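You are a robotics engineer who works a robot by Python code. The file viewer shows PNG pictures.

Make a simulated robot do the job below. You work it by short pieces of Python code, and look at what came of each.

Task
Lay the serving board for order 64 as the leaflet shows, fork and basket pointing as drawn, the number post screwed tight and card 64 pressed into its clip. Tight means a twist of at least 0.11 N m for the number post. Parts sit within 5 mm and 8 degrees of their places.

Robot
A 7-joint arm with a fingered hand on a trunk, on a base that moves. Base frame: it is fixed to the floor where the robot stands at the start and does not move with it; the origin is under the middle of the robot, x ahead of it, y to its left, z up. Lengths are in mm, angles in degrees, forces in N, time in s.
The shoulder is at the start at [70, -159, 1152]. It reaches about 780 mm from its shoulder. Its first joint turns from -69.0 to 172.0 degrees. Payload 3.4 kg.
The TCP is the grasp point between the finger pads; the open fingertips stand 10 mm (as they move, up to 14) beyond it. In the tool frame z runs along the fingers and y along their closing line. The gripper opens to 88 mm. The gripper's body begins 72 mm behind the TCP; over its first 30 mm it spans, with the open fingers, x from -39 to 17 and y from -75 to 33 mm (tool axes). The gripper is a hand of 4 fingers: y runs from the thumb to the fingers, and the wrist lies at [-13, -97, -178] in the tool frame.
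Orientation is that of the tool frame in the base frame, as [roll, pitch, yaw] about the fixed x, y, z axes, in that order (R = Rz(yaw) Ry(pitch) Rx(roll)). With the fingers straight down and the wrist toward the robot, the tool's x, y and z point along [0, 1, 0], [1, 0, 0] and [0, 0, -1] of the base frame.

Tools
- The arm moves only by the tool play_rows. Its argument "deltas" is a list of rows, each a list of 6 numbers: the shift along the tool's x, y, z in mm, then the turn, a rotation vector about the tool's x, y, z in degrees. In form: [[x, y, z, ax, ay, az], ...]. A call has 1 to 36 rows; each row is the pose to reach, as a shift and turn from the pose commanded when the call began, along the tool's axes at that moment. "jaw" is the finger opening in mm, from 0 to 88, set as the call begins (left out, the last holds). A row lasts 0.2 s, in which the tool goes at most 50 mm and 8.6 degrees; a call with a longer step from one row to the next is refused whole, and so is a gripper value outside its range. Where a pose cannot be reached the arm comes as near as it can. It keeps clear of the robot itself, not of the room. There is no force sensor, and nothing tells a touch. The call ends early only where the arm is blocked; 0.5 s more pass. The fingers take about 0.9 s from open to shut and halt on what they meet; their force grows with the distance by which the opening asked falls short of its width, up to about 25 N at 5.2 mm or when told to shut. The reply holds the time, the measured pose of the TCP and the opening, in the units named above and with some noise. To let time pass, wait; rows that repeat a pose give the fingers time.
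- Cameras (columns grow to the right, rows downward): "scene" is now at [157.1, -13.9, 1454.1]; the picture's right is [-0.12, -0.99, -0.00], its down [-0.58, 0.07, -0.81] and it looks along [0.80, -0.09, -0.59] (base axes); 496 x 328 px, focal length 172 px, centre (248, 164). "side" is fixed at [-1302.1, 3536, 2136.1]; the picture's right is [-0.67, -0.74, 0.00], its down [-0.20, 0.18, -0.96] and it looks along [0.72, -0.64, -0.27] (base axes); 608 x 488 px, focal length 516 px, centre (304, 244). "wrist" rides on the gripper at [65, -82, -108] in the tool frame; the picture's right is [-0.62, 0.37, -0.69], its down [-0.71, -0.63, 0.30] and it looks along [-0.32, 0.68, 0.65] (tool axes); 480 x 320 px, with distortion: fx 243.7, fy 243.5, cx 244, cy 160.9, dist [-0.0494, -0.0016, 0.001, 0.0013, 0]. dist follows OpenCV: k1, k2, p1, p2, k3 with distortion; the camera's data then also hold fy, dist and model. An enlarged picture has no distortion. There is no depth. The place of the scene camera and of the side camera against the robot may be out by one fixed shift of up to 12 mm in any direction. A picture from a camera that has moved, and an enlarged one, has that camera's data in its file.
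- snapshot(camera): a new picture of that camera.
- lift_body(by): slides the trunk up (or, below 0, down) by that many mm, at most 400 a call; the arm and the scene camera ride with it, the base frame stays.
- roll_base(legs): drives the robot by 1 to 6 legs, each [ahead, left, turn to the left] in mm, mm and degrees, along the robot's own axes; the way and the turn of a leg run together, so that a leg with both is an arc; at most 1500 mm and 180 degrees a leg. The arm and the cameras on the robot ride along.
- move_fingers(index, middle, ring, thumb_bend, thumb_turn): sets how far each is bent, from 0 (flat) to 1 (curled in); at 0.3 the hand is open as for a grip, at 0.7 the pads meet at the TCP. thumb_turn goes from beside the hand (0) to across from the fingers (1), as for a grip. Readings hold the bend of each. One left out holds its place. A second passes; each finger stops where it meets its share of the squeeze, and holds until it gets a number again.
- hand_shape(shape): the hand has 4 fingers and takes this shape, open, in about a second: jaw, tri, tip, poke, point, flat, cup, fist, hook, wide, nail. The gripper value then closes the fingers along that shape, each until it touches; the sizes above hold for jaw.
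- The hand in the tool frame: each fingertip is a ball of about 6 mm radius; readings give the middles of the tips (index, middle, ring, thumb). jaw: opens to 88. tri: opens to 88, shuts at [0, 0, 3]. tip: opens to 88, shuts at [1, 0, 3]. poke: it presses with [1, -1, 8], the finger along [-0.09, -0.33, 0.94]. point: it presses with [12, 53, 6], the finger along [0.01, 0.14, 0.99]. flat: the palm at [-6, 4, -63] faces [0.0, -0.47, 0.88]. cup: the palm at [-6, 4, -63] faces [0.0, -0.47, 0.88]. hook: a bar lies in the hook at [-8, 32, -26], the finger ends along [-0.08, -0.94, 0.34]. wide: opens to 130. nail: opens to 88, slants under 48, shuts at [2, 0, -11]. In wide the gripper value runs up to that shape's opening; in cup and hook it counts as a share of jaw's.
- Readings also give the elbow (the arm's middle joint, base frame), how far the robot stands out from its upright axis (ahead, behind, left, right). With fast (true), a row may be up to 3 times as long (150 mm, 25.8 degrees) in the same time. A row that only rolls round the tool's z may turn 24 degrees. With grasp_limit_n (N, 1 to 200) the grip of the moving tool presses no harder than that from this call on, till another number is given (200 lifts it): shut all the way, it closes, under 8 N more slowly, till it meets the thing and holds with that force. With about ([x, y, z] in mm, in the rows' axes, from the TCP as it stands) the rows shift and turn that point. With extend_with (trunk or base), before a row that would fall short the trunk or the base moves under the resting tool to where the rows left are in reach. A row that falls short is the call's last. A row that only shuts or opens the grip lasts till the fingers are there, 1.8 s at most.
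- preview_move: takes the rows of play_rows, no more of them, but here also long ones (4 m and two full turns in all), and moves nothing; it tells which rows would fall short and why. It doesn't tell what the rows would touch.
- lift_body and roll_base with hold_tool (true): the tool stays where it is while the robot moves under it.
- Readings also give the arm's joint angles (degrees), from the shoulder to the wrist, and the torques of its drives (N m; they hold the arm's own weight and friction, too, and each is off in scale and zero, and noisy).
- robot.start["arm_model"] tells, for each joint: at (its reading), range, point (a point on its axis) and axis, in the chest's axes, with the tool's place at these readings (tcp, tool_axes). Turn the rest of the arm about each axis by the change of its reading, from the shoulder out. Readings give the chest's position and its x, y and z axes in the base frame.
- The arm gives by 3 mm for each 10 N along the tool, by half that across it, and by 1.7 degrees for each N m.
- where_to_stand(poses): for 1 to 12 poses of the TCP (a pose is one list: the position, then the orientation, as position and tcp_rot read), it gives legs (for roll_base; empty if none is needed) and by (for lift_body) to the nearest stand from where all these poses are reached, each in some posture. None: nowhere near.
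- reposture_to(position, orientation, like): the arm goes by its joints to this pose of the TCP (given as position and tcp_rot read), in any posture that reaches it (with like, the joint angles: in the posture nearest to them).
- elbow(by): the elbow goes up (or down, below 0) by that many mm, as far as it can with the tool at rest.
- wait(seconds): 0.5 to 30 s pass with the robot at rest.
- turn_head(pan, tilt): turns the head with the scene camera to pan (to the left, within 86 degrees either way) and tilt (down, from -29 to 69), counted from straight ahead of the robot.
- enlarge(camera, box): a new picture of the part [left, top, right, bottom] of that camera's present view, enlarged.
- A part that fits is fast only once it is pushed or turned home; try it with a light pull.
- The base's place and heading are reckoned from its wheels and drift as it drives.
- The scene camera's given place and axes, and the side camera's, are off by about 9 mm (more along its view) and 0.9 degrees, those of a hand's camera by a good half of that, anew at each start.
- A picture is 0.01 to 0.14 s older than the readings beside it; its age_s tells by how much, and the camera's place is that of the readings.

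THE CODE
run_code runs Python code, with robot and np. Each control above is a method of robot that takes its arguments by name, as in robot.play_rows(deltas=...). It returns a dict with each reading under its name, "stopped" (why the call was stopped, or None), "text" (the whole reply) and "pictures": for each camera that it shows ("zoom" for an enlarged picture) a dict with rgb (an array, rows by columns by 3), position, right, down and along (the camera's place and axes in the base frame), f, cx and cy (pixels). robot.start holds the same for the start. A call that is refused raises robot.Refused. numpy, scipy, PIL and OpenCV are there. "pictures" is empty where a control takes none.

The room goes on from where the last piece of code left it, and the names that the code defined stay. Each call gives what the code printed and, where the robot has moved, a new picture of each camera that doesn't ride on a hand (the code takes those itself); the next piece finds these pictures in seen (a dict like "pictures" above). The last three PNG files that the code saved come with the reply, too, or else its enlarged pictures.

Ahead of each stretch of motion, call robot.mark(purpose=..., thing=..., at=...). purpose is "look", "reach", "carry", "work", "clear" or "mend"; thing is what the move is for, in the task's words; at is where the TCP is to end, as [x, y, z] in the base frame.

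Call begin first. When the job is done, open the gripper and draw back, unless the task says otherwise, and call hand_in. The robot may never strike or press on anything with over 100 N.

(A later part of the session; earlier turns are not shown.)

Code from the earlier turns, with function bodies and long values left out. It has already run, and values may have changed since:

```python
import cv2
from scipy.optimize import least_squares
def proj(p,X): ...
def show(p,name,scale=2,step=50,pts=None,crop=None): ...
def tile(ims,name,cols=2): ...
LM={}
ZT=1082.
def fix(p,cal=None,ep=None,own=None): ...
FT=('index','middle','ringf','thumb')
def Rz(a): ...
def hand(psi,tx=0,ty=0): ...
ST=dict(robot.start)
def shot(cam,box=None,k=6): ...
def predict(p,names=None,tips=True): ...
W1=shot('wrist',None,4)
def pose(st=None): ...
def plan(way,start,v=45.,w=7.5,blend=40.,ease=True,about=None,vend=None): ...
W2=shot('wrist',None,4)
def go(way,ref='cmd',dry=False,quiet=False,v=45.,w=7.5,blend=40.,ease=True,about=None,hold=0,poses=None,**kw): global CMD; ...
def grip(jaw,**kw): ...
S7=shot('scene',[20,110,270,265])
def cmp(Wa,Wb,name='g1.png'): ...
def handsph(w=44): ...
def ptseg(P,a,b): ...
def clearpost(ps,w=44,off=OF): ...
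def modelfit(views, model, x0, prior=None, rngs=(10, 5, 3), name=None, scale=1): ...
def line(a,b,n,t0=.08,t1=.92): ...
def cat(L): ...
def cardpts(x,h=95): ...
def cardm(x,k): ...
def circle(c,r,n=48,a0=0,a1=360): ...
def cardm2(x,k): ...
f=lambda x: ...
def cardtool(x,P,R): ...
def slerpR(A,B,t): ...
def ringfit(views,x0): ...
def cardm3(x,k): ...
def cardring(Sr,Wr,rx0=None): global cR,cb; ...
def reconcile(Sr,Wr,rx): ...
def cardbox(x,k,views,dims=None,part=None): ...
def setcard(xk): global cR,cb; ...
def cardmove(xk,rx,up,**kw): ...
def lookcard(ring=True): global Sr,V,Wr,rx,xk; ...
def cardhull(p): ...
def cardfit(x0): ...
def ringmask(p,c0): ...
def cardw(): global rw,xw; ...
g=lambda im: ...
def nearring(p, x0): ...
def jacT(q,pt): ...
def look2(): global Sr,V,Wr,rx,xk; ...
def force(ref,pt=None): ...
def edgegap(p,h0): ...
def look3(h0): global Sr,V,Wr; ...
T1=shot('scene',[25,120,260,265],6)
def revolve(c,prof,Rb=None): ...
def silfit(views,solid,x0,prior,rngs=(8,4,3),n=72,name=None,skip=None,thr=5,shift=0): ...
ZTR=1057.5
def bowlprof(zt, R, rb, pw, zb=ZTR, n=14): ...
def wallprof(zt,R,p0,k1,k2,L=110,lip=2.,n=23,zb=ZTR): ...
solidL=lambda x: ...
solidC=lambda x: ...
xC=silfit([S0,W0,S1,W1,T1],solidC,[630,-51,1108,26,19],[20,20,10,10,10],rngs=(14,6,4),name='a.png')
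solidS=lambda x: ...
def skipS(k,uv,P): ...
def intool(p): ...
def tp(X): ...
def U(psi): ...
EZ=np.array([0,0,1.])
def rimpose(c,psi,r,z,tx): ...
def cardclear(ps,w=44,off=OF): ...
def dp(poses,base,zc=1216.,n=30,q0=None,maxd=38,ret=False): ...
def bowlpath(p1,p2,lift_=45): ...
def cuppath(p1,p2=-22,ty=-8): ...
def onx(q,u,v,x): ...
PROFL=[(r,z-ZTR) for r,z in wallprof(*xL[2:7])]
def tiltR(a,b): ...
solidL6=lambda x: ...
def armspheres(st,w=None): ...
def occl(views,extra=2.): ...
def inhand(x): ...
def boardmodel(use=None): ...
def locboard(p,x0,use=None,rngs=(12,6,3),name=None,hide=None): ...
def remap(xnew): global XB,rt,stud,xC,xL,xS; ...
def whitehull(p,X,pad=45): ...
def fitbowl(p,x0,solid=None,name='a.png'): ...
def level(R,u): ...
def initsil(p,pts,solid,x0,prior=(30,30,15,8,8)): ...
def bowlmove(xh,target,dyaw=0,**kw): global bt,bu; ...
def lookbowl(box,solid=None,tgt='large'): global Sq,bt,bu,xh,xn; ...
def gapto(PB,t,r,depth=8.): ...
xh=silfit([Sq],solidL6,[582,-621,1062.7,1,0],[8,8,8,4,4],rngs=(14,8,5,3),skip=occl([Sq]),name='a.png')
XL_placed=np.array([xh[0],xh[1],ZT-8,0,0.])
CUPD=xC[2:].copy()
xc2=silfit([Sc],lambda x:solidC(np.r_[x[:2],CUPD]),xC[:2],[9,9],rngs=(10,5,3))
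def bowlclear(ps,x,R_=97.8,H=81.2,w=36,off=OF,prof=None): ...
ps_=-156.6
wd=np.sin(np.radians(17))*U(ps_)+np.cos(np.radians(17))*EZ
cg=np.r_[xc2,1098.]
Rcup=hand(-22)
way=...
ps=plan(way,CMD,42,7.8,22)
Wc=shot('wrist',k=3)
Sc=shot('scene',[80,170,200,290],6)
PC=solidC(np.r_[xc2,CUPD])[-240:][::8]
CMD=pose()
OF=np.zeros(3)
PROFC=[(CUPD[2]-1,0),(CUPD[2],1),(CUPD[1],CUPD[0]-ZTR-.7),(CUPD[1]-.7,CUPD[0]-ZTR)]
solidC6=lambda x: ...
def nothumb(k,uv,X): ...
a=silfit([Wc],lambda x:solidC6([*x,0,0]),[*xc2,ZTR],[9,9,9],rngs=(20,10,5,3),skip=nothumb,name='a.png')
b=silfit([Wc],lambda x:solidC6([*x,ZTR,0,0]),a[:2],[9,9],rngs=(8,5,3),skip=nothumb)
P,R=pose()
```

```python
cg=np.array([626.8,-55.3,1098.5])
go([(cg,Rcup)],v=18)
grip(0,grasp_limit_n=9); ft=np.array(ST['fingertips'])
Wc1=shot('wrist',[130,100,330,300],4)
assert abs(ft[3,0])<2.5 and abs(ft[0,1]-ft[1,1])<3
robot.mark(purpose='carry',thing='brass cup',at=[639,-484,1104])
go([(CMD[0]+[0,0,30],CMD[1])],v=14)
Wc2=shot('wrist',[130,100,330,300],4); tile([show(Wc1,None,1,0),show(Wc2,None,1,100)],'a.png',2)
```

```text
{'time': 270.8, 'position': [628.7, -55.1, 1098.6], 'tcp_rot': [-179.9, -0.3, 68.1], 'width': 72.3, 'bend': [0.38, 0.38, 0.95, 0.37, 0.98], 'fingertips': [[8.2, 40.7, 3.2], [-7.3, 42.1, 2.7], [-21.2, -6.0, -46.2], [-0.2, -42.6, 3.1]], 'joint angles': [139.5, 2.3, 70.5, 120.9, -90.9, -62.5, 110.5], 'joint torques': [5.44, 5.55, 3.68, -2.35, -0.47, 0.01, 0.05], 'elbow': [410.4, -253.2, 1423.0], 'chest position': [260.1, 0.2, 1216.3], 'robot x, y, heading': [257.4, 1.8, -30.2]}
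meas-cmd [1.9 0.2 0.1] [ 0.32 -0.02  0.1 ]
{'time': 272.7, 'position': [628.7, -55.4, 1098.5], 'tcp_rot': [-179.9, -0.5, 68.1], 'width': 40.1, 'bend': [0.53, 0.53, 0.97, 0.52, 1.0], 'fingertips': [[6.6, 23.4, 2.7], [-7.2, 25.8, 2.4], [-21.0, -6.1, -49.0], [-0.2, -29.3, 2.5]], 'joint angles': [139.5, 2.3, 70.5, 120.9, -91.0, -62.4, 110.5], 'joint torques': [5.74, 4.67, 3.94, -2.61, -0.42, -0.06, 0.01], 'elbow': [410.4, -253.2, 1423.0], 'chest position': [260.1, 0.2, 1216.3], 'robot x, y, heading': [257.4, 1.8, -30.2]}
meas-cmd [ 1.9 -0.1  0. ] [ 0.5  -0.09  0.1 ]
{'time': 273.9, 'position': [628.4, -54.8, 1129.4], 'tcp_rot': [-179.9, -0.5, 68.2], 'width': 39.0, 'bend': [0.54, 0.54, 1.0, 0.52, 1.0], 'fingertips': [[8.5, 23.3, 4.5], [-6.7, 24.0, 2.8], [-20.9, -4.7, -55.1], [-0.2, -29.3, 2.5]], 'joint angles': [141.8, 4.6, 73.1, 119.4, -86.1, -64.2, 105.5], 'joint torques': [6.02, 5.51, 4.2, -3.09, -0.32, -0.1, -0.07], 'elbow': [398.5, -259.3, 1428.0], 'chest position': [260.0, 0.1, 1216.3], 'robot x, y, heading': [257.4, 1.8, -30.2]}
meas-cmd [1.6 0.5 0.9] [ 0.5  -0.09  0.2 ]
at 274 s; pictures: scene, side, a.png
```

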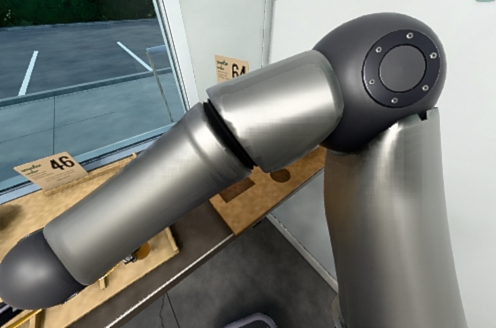

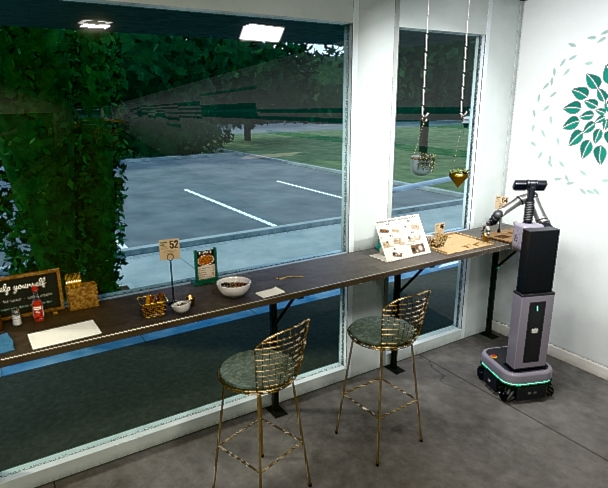

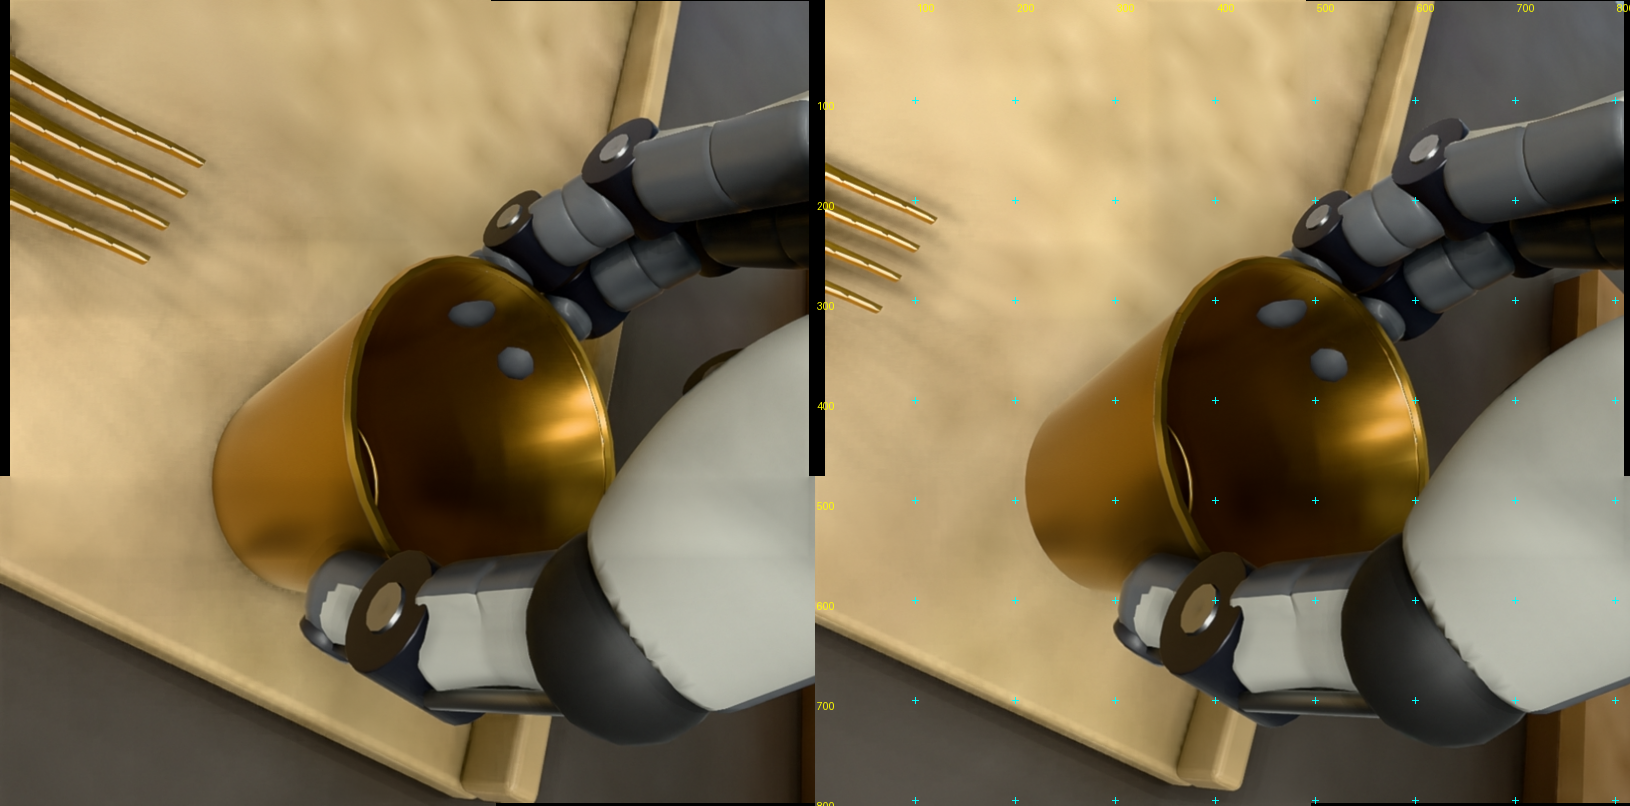

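```python
cr=LM['cup']; print(cr)
for psi in(-60,-45,-30,-22,-10,5):
    pp=[(np.r_[cr[:2],z],hand(psi)) for z in(1160,1140,1120,1104)]
    print(psi,bowlclear(pp,XL_placed,w=42),bowlclear(pp,XL_placed,w=62),cardclear(pp,50,OF),clearpost(pp,62,OF))
way=[(np.array([615,-200,1142.]),hand(-22)),(np.array([622,-400,1140.]),hand(-22)),(np.r_[cr[:2],1124],hand(-22))]
ps=plan(way,CMD,38,7,30); print(cardclear(ps,42,OF),bowlclear(ps,XL_placed,w=42)[-5:]); r=go(None,poses=ps+[(np.r_[cr[:2],1103],hand(-22))],dry=True)
```

```text
[ 639.52 -484.01 1070.75]
-60 [24, 18, 13, 8] [20, 14, 12, 8] [23, 23, 24, 29] [33, 37, 46, 48]
-45 [30, 26, 19, 12] [28, 25, 19, 12] [32, 35, 36, 40] [56, 59, 66, 67]
-30 [36, 33, 20, 16] [37, 33, 20, 16] [35, 42, 47, 50] [55, 60, 60, 60]
-22 [40, 34, 21, 17] [42, 34, 21, 17] [36, 43, 52, 55] [52, 55, 55, 55]
-10 [40, 36, 24, 20] [40, 36, 24, 20] [37, 44, 55, 62] [46, 46, 46, 46]
5 [34, 28, 24, 20] [31, 26, 23, 19] [37, 45, 56, 67] [36, 36, 36, 36]
[330, 294, 259, 223, 189, 155, 121, 88, 59, 38, 32, 44, 51] [130, 96, 63, 33, 24]
14 rows; every row is in reach
fingertips at the last pose, as now bent (base frame): [[667.0, -484.0, 1098.0], [663.0, -498.0, 1099.0], [631.0, -501.0, 1157.0], [616.0, -472.0, 1100.0]]
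at 274 s; pictures: scene, side
```

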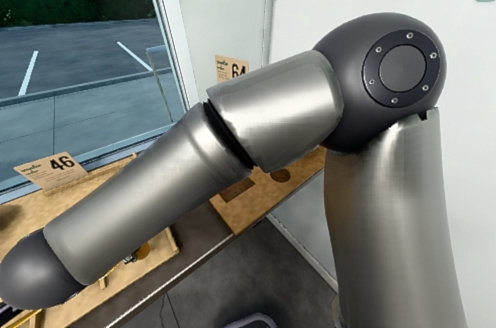

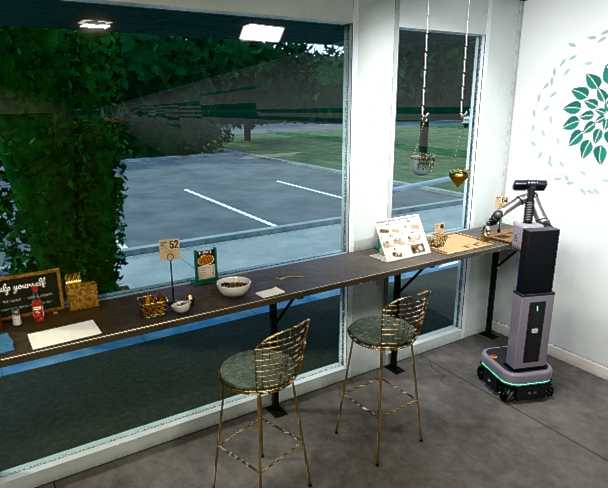

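```python
way=[(np.array([610,-200,1140.]),hand(-22)),(np.array([614,-400,1136.]),hand(-20)),(np.r_[cr[:2],1121]-[1.5,-2,0],hand(-18))]
ps=plan(way,CMD,36,7,30); print(cardclear(ps,42,OF)[-7:]); go(None,poses=ps)
Wc=shot('wrist',[100,100,330,300],4); Sc=shot('scene',[200,110,320,200],6)
P,R=pose(); PCs=solidC6([*(P+R@[0,-2,41]),0,0])[::8]; RC=circle(cr,20.2,30)[0]
tile([show(Wc,None,1,100,pts=proj(fix(Wc),np.vstack([PCs,RC]))),show(Sc,None,1.4,100,pts=proj(fix(Sc),np.vstack([PCs,RC])))],'a.png',2)
```

```text
[111, 83, 59, 43, 38, 47, 54]
{'time': 278.0, 'position': [643.4, -481.8, 1119.5], 'tcp_rot': [179.9, -0.2, 72.1], 'width': 38.9, 'bend': [0.54, 0.54, 1.0, 0.52, 1.0], 'fingertips': [[8.5, 23.3, 4.5], [-6.7, 24.0, 2.8], [-22.0, -3.7, -54.8], [-0.2, -29.3, 2.5]], 'joint angles': [129.6, 55.7, 51.5, 94.4, -83.1, -49.7, 23.5], 'joint torques': [8.31, -6.08, 6.24, -1.26, -0.14, 0.31, 0.05], 'elbow': [255.4, -435.6, 1314.8], 'chest position': [260.6, -2.5, 1216.7], 'robot x, y, heading': [257.4, 1.8, -30.2]}
meas-cmd [ 5.38  0.21 -1.5 ] [ 0.16 -0.16  0.1 ]
at 278 s; pictures: scene, side
```

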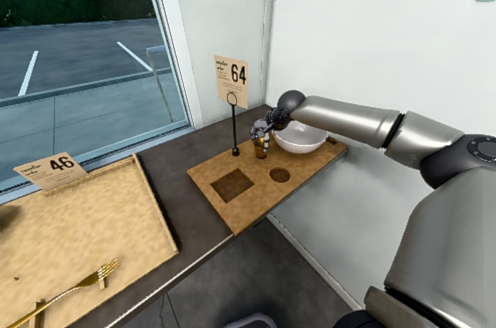

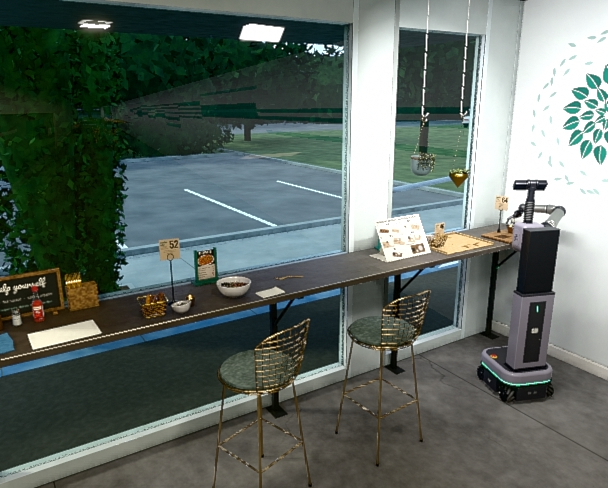

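```python
show(Wc,'a.png',1.4,100,pts=proj(fix(Wc),np.vstack([PCs,RC]))); show(Sc,'b.png',3,50,pts=proj(fix(Sc),np.vstack([PCs,RC])),crop=(220,130,520,430))
```

```text
at 278 s; pictures: a.png, b.png
```

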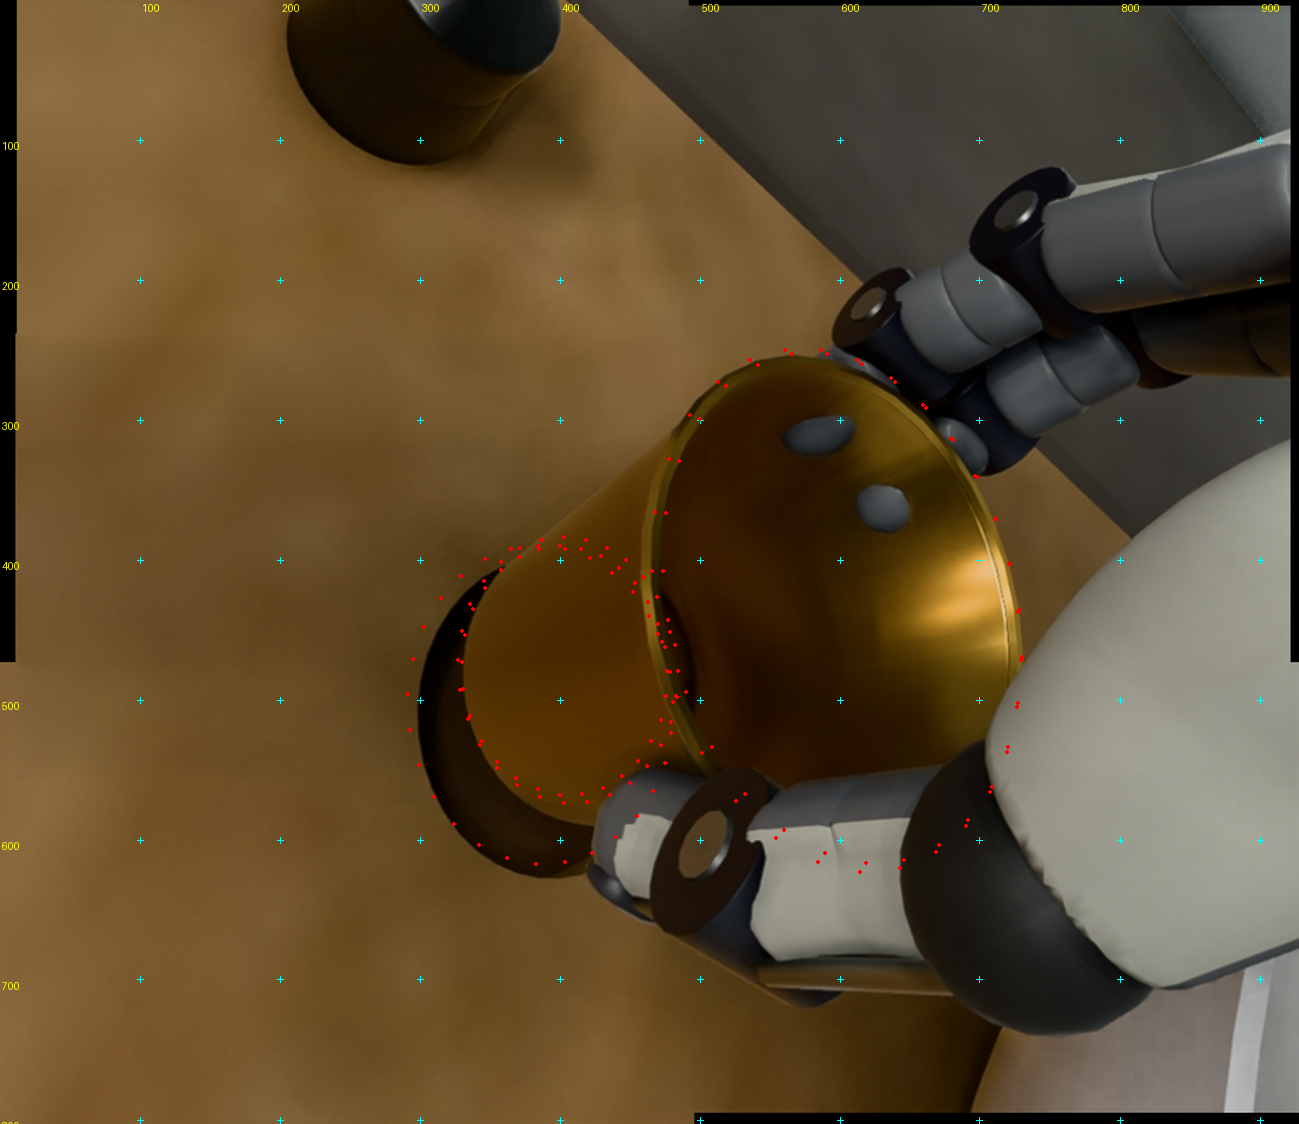

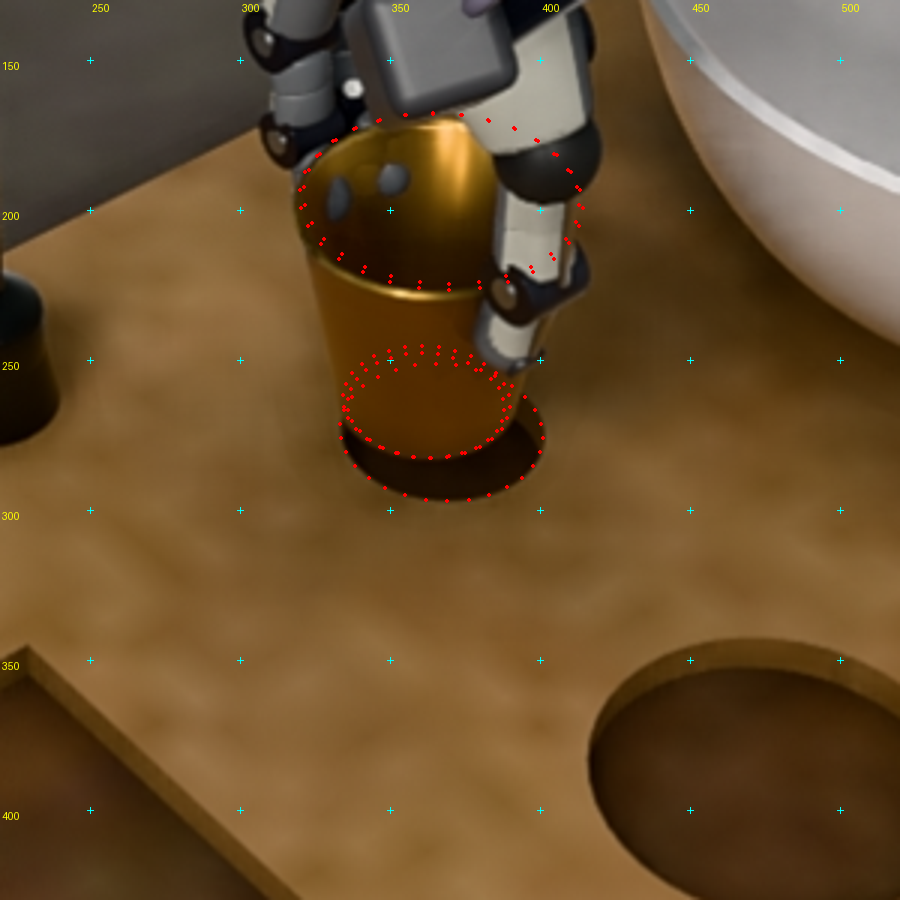

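```python
def cupvis(dx):
    return lambda k,uv,X:(uv[1]>545 and uv[0]>290+dx) or (uv[0]>470+dx)
a=silfit([Wc1],lambda x:solidC6([x[0],x[1],ZTR,0,0]),[627,-55],[9,9],rngs=(12,6,4),skip=cupvis(0))
P1,R1=pose(Wc1['st']); ct=R1.T@(np.r_[a,ZTR]-P1); print('cup in tool',ct)
P,R=pose(); c1=P+R@ct
a2=silfit([Wc],lambda x:solidC6([x[0],x[1],c1[2],0,0]),c1[:2],[9,9],rngs=(12,6,4),skip=cupvis(120))
hd=np.degrees(np.arctan2(*(fix(Wc)['position']-cr)[1::-1]))
rw=modelfit([Wc],lambda x,k:circle([x[0],x[1],ZT],20.2,20,hd-55,hd+75),cr[:2],rngs=(14,6,4),name='a.png')
print('wrist: cup',c1,a2,'recess',rw,'offset',a2-rw)
hd=np.degrees(np.arctan2(*(fix(Sc)['position']-cr)[1::-1]))
rs=modelfit([Sc],lambda x,k:circle([x[0],x[1],ZT],20.2,20,hd-70,hd+100),cr[:2],rngs=(4,3))
a3=silfit([Sc],lambda x:solidC6([x[0],x[1],x[2],0,0]),c1,[9,9,1.],rngs=(6,4),skip=lambda k,uv,X:uv[1]<235 and uv[0]>325,name='b.png'); print('scene: offset',a3[:2]-rs,a3[2])
```

```text
fit [625.16 -55.19] 
 sd [0.05 0.05] n [34] med 0.62
cup in tool [-1.48 -3.29 40.99]
fit [ 640.98 -481.77] 
 sd [0.07 0.05] n [28] med 0.46
fit [ 638.41 -485.65] sd [0.05 0.05] n [20] med 0.19
wrist: cup [ 639.93 -482.09 1078.49] [ 640.98 -481.77] recess [ 638.41 -485.65] offset [2.57 3.88]
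fit [ 639.79 -484.33] sd [0.16 0.17] n [20] med 0.03
fit [ 634.8  -470.83 1089.58] 
 sd [1.56 1.98 2.34] n [38] med 0.32
scene: offset [-4.99 13.5 ] 1089.578626138329
at 278 s; pictures: a.png, b.png
```

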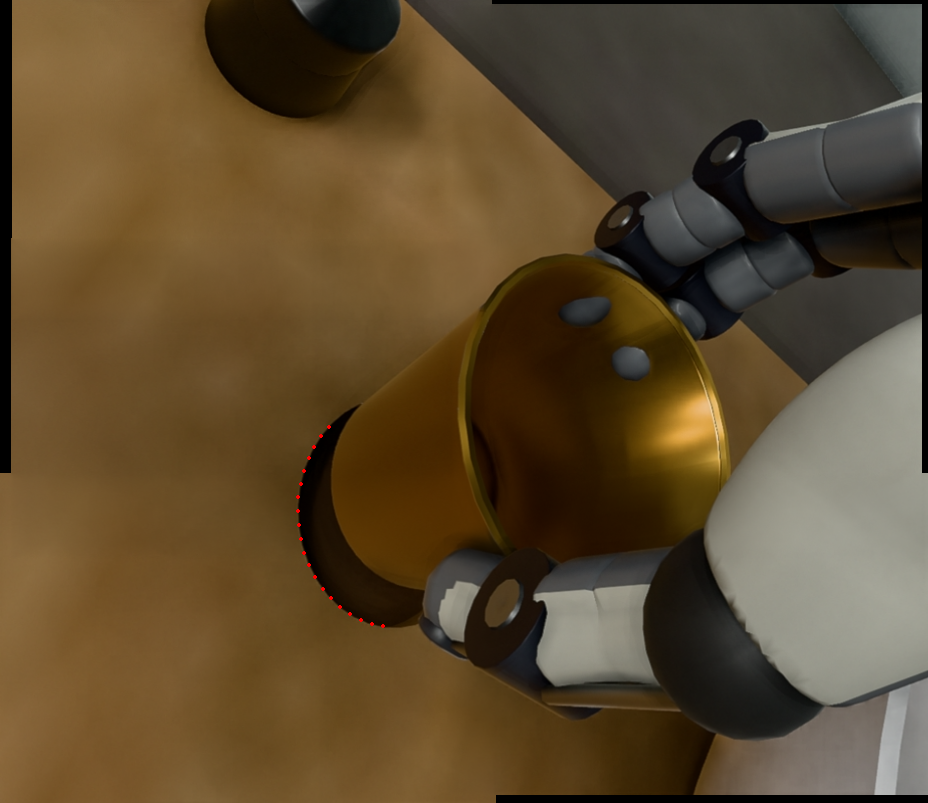

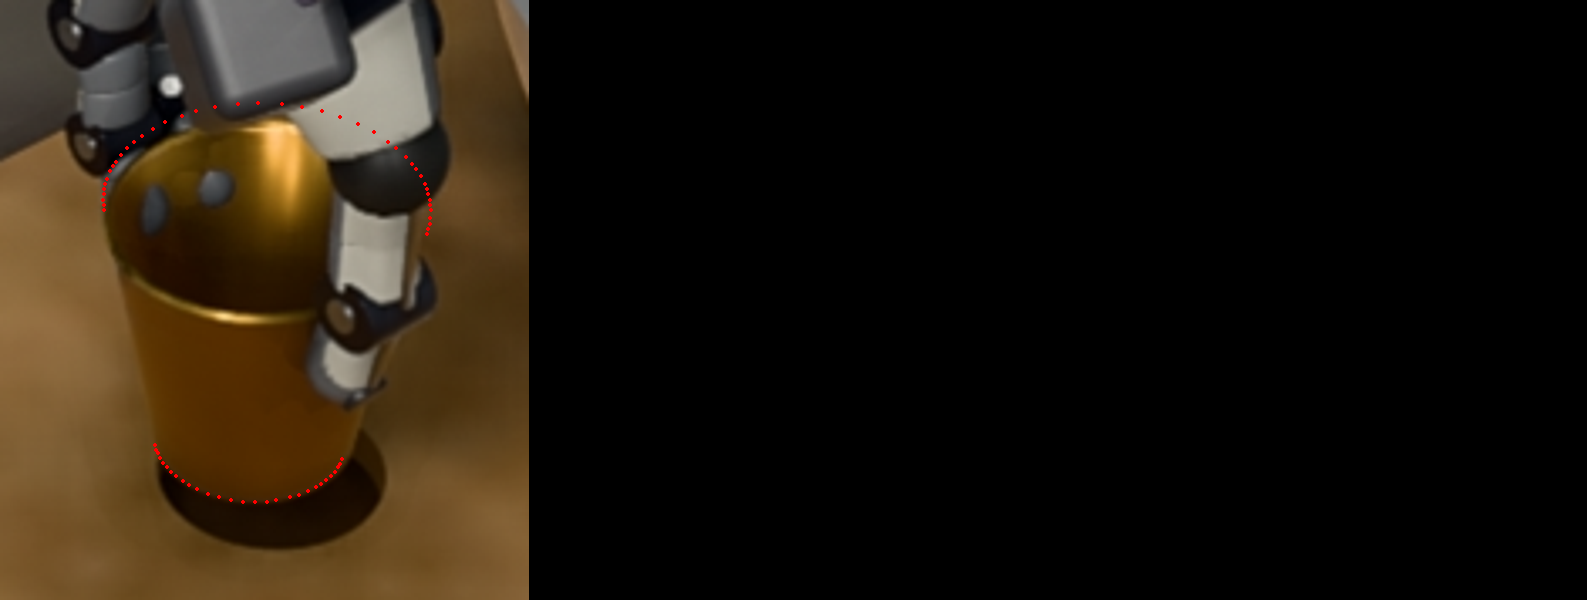

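```python
c0=CMD[0].copy(); d=np.array([-2.2,-3.0,0])
go(None,poses=[(c0+d*k-[0,0,z],CMD[1]) for k,z in((.6,1),(1,4),(1,8),(1,12),(1,15),(1,16))])
Wd=shot('wrist',[100,100,330,300],4); Sc=shot('scene',[235,125,290,180],6)
tile([show(Wd,None,1,0),show(Sc,None,2.4,0)],'a.png',2); cmp(Wc,Wd,'b.png')
```

```text
{'time': 279.7, 'position': [639.0, -483.3, 1102.8], 'tcp_rot': [179.9, -0.2, 72.1], 'width': 38.9, 'bend': [0.54, 0.54, 1.0, 0.52, 1.0], 'fingertips': [[8.5, 23.3, 4.5], [-6.7, 24.0, 2.8], [-22.0, -3.7, -54.8], [-0.2, -29.3, 2.5]], 'joint angles': [129.0, 56.8, 50.1, 95.6, -84.6, -47.8, 24.1], 'joint torques': [7.77, -4.77, 6.17, -1.31, -0.08, 0.33, -0.02], 'elbow': [252.6, -437.0, 1310.3], 'chest position': [260.5, -2.6, 1216.7], 'robot x, y, heading': [257.4, 1.8, -30.2]}
meas-cmd [ 3.18  1.71 -2.2 ] [ 0.16 -0.16  0.1 ]
at 280 s; pictures: scene, side, b.png
```

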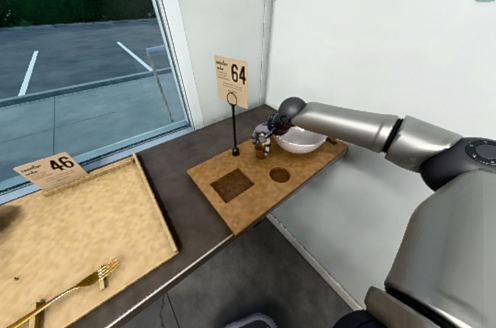

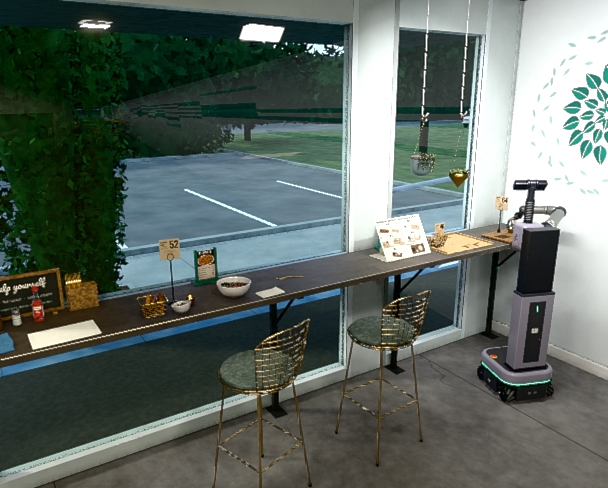

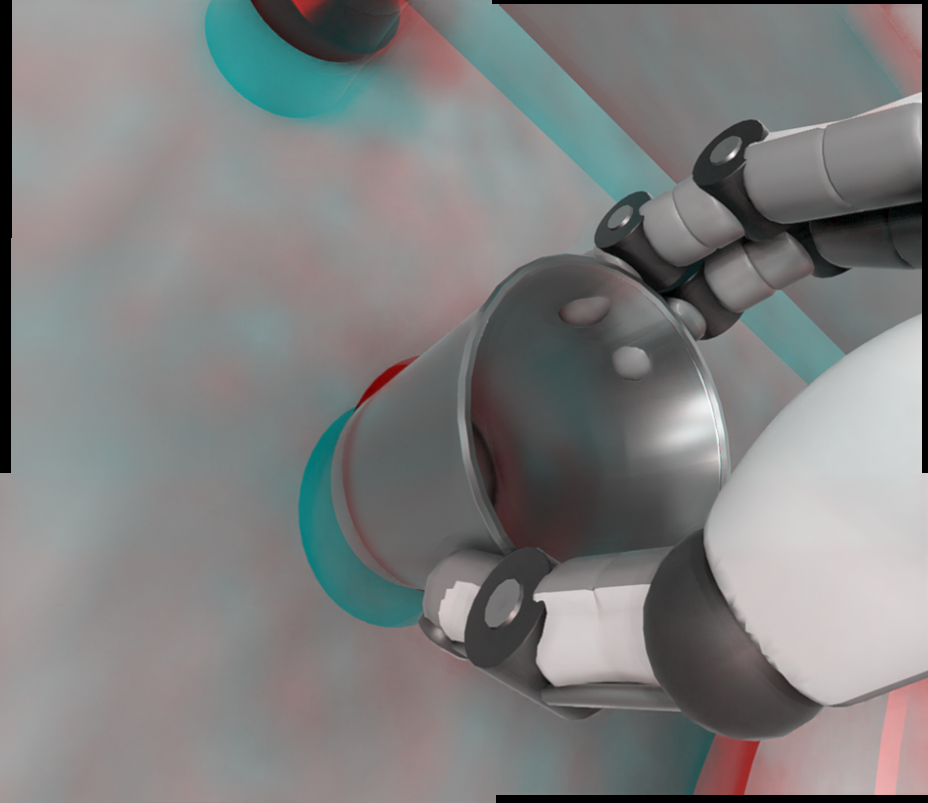

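```python
robot.mark(purpose='clear',thing='brass cup',at=[639,-483,1103])
grip(64)
We=shot('wrist',[100,100,330,300],4); cmp(Wd,We,'c.png')
show(W2,'a.png',1.6,50,crop=(0,150,850,900)); show(T1,'b.png',2.6,50,crop=(90,90,780,600))
```

```text
{'time': 280.9, 'position': [638.9, -483.3, 1103.0], 'tcp_rot': [179.9, -0.2, 72.1], 'width': 65.7, 'bend': [0.4, 0.41, 0.97, 0.41, 0.99], 'fingertips': [[8.0, 38.3, 4.1], [-7.0, 38.0, 3.8], [-21.6, -5.6, -48.4], [0.7, -38.8, 3.1]], 'joint angles': [129.0, 56.8, 50.1, 95.6, -84.6, -47.8, 24.1], 'joint torques': [7.78, -5.57, 6.2, -1.4, -0.1, 0.34, -0.02], 'elbow': [252.6, -437.0, 1310.3], 'chest position': [260.5, -2.5, 1216.7], 'robot x, y, heading': [257.4, 1.8, -30.2]}
meas-cmd [ 3.08  1.71 -2.  ] [ 0.16 -0.16  0.1 ]
at 281 s; pictures: scene, side, c.png, a.png, b.png
```

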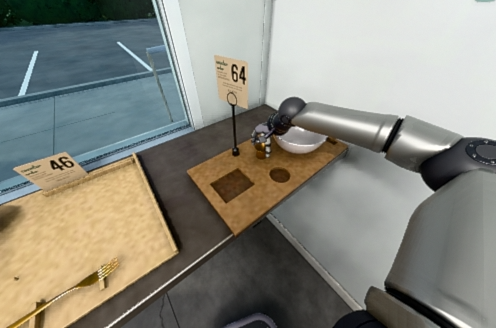

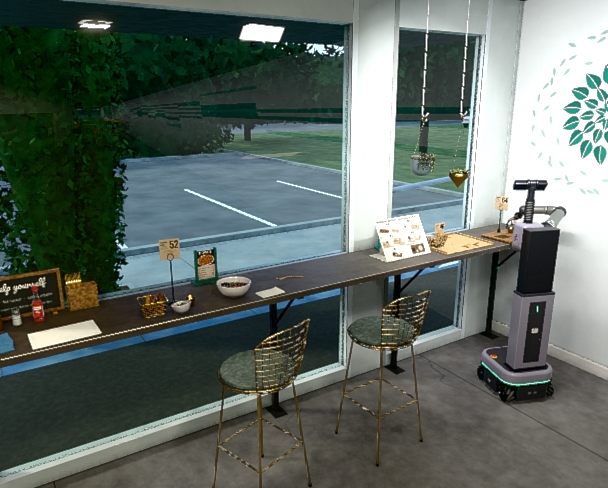

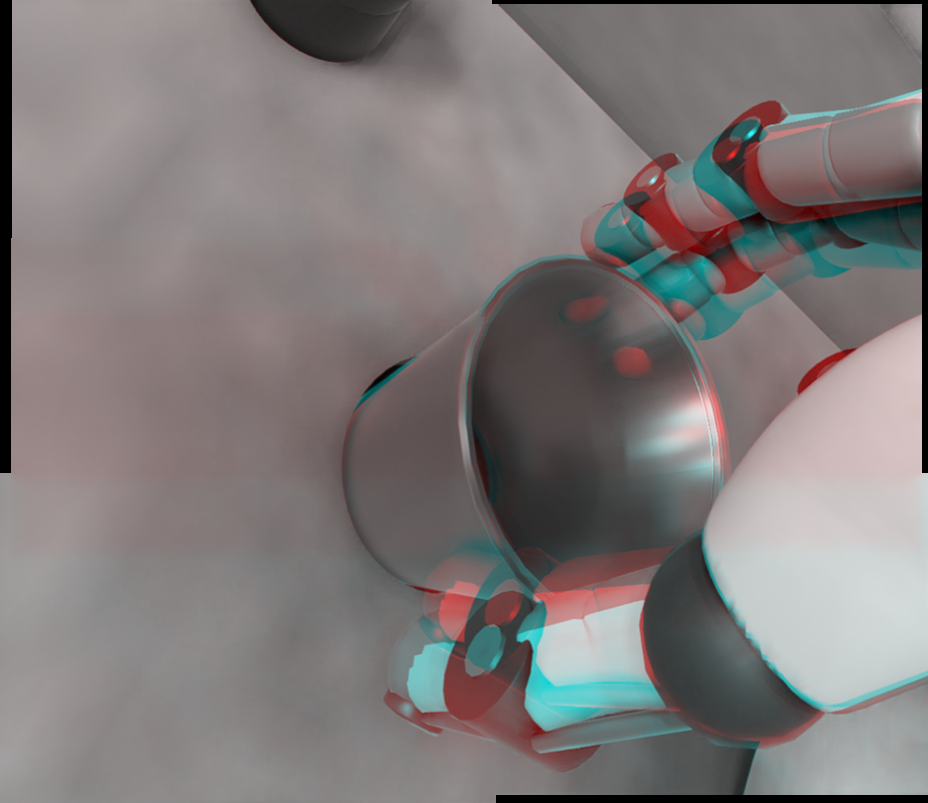

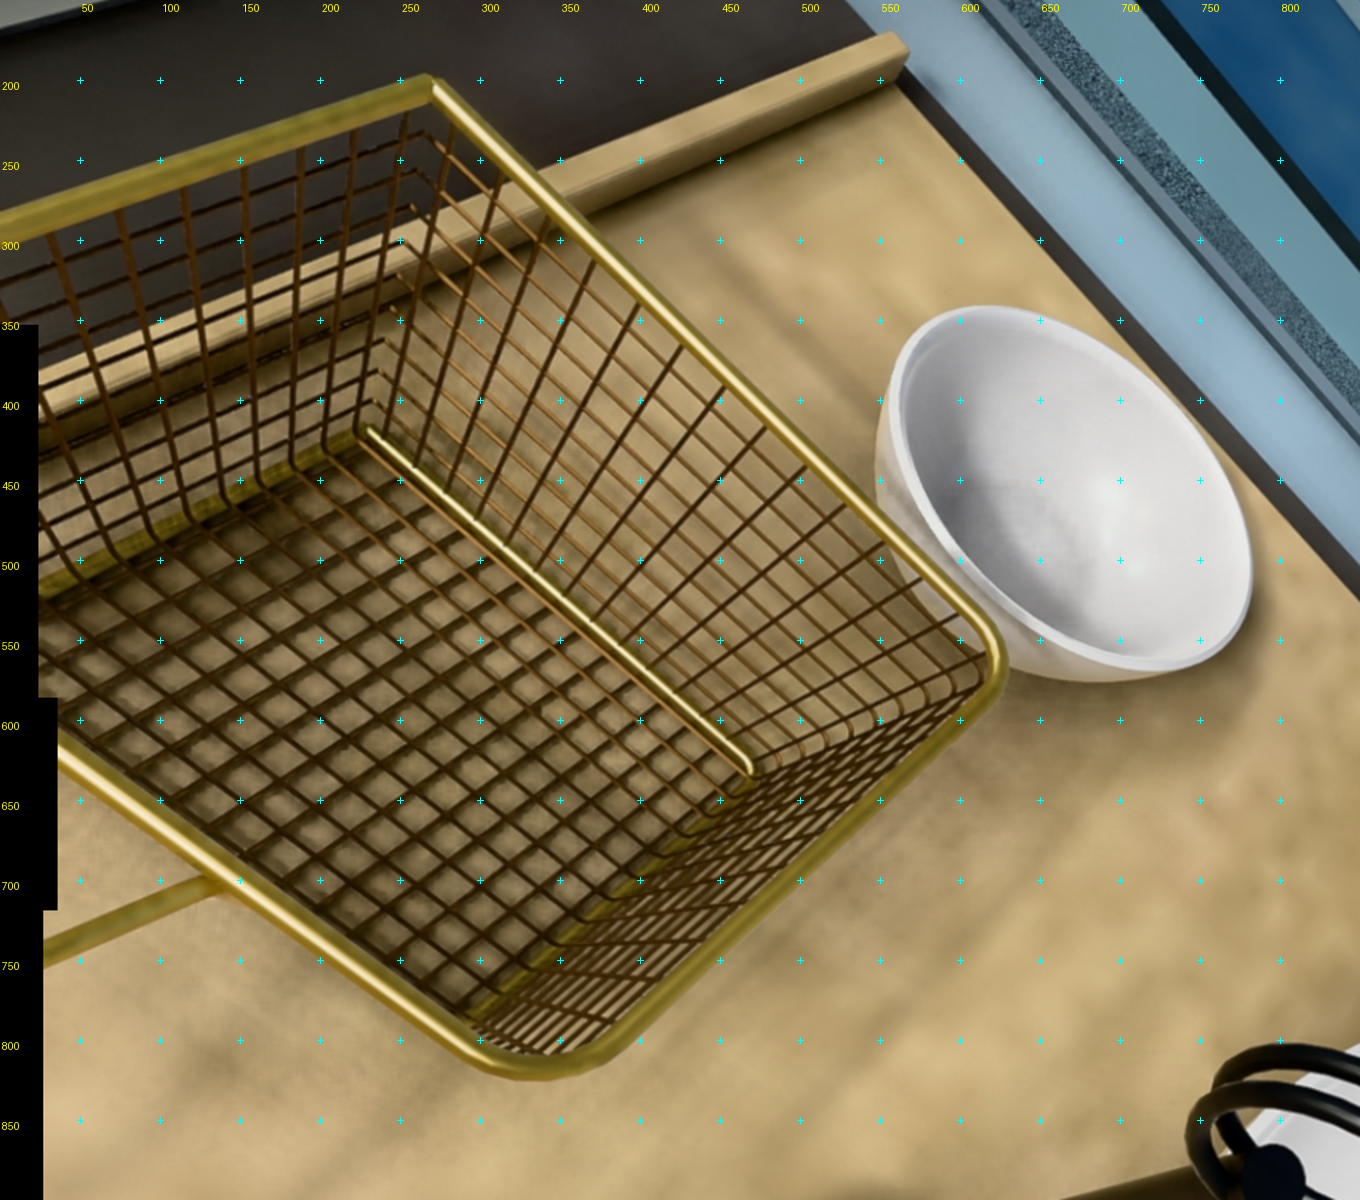

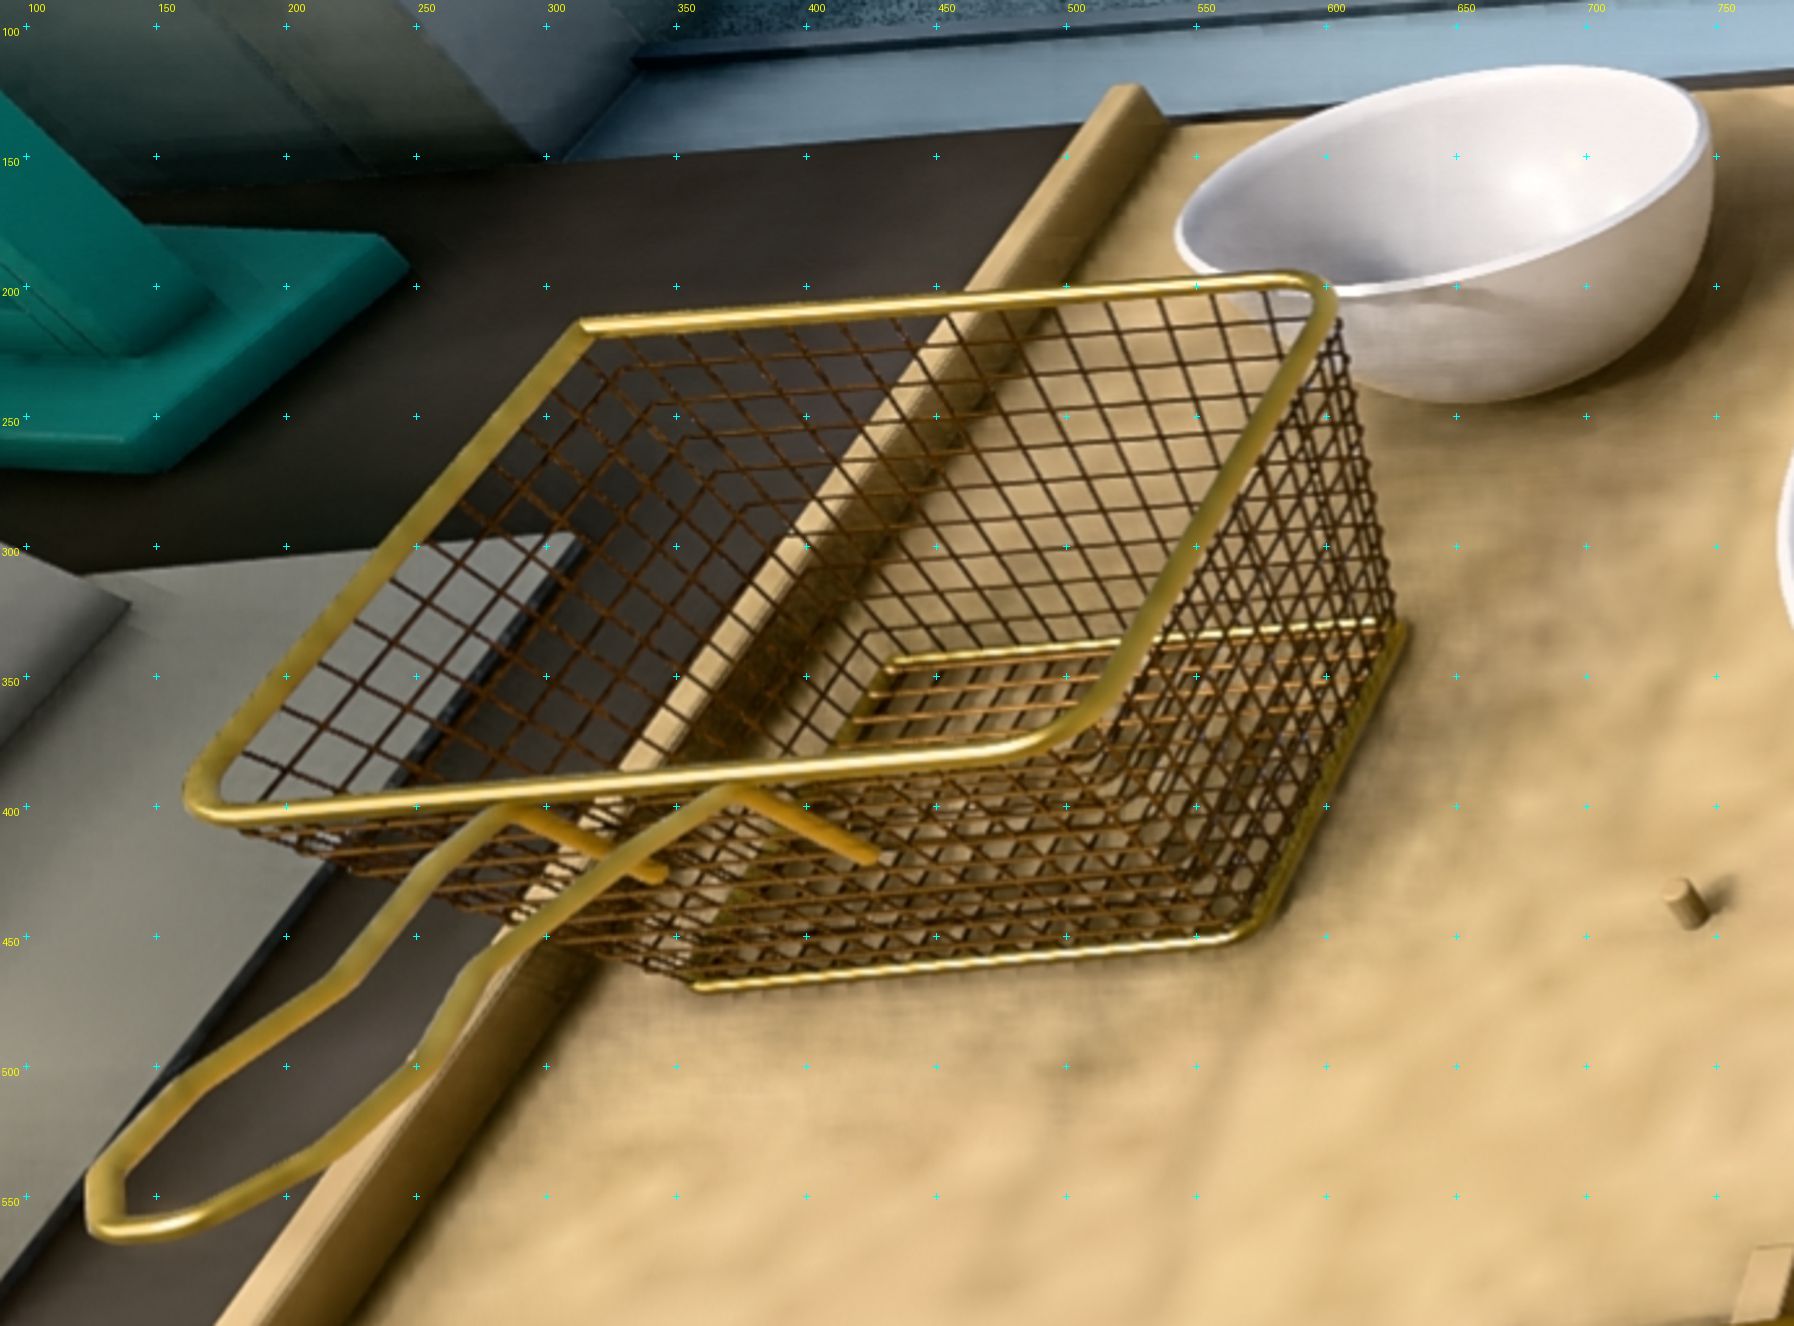

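```python
def bk(x,n):
    # x: cx,cy,yaw,zrim,rim depth,rim width,base depth,base width
    top=n[0]=='r'; a,b=(x[4]/2,x[5]/2) if top else (x[6]/2,x[7]/2); z=x[3] if top else ZTR+1.5
    e={'F':([a,b],[a,-b]),'N':([-a,b],[-a,-b]),'L':([a,b],[-a,b]),'R':([a,-b],[-a,-b])}[n[1]]
    return np.array([np.r_[x[:2],0]+Rz(x[2])@np.r_[p,z] for p in e])
def dline(uv,ab):
    t=ab[1]-ab[0]; return ((uv-ab[0])@np.array([t[1],-t[0]]))/np.linalg.norm(t)
oT={'rF':[(590,326),(1280,279)],'rN':[(240,814),(1000,751)],'rL':[(575,338),(215,765)],'rR':[(1315,325),(1110,680)],'bN':[(700,987),(1225,940)],'bF':[(900,662),(1380,623)],'bR':[(1400,635),(1262,922)],'bL':[(885,675),(845,742)]}
oW={'rF':[(440,92),(970,610)],'rL':[(420,88),(10,222)],'rR':[(985,700),(620,1045)],'rN':[(65,757),(470,1050)],'bF':[(372,432),(745,762)],'bL':[(350,437),(45,590)],'bR':[(735,795),(490,1005)]}
OBK=[(T1,{n:np.array(v)/2.6+[90,90] for n,v in oT.items()}),(W2,{n:np.array(v)/1.6+[0,150] for n,v in oW.items()})]
s=least_squares(lambda x:np.concatenate([dline(v,proj(fix(p),bk(x,n))) for p,o in OBK for n,v in o.items()]),[853,269,-11,1135,115,140,85,105]); xB=s.x; print(xB,np.abs(s.fun).max())
pS={0:np.array([(1175,235),(1260,150),(1400,88),(1560,66),(1680,90),(1713,170),(1680,290),(1590,370),(1480,402),(1380,388)])/2.6+[90,90],
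    1:np.array([(876,470),(900,350),(985,305),(1100,340),(1200,440),(1252,560),(1210,650),(1110,681),(1020,668),(900,560)])/1.6+[0,150]}
def f(x):
    out=[]
    for k,p in enumerate((T1,W2)):
        h=cv2.convexHull(proj(fix(p),solidS(x)).astype(np.float32)); out+=[cv2.pointPolygonTest(h,(float(u),float(v)),True) for u,v in pS[k]]
    return np.r_[out,(x[4:]-[15,22,46])/[4,10,10]]
x0=np.array([978,200,1100,52,15,22,46.]); s=least_squares(lambda d:f(x0+d-1),np.ones(7),diff_step=.05); x=x0+s.x-1; print(x,np.abs(s.fun).max())
def skipB(k,uv,X):
    d=X[:2]-x[:2]; return d@U(150)[:2]>20
xS=silfit([W1,W2,T1,S7],solidS,x,[9,9,9,5,5,10,10],rngs=(5,4),skip=skipB,name='a.png'); print(np.array(wallprof(*xS[2:7],L=55)).round(1).tolist())
```

```text
[ 856.81  266.3   -11.36 1138.76  118.44  138.73   80.59  100.91] 4.037531845371258
[ 974.8   192.7  1104.31   50.63   21.95    3.04   36.2 ] 9.931611442898138
fit [ 977.64  194.58 1098.78   51.77   16.72   24.9    40.23] 
 sd [ 0.27  0.2   0.33  0.17  1.36  7.73 10.57] n [32, 35, 37, 37] med 0.62
[[16.7, 1058.4], [19.1, 1058.9], [21.5, 1059.5], [23.9, 1060.3], [26.2, 1061.4], [28.4, 1062.5], [30.5, 1063.8], [32.5, 1065.3], [34.5, 1066.9], [36.3, 1068.6], [38.0, 1070.4], [39.7, 1072.3], [41.2, 1074.3], [42.6, 1076.3], [44.0, 1078.4], [45.2, 1080.6], [46.4, 1082.8], [47.4, 1085.1], [48.4, 1087.4], [49.4, 1089.7], [50.2, 1092.0], [51.0, 1094.4], [51.8, 1096.8], [51.5, 1097.7], [50.9, 1098.5], [49.8, 1098.8]]
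at 281 s; pictures: a.png
```

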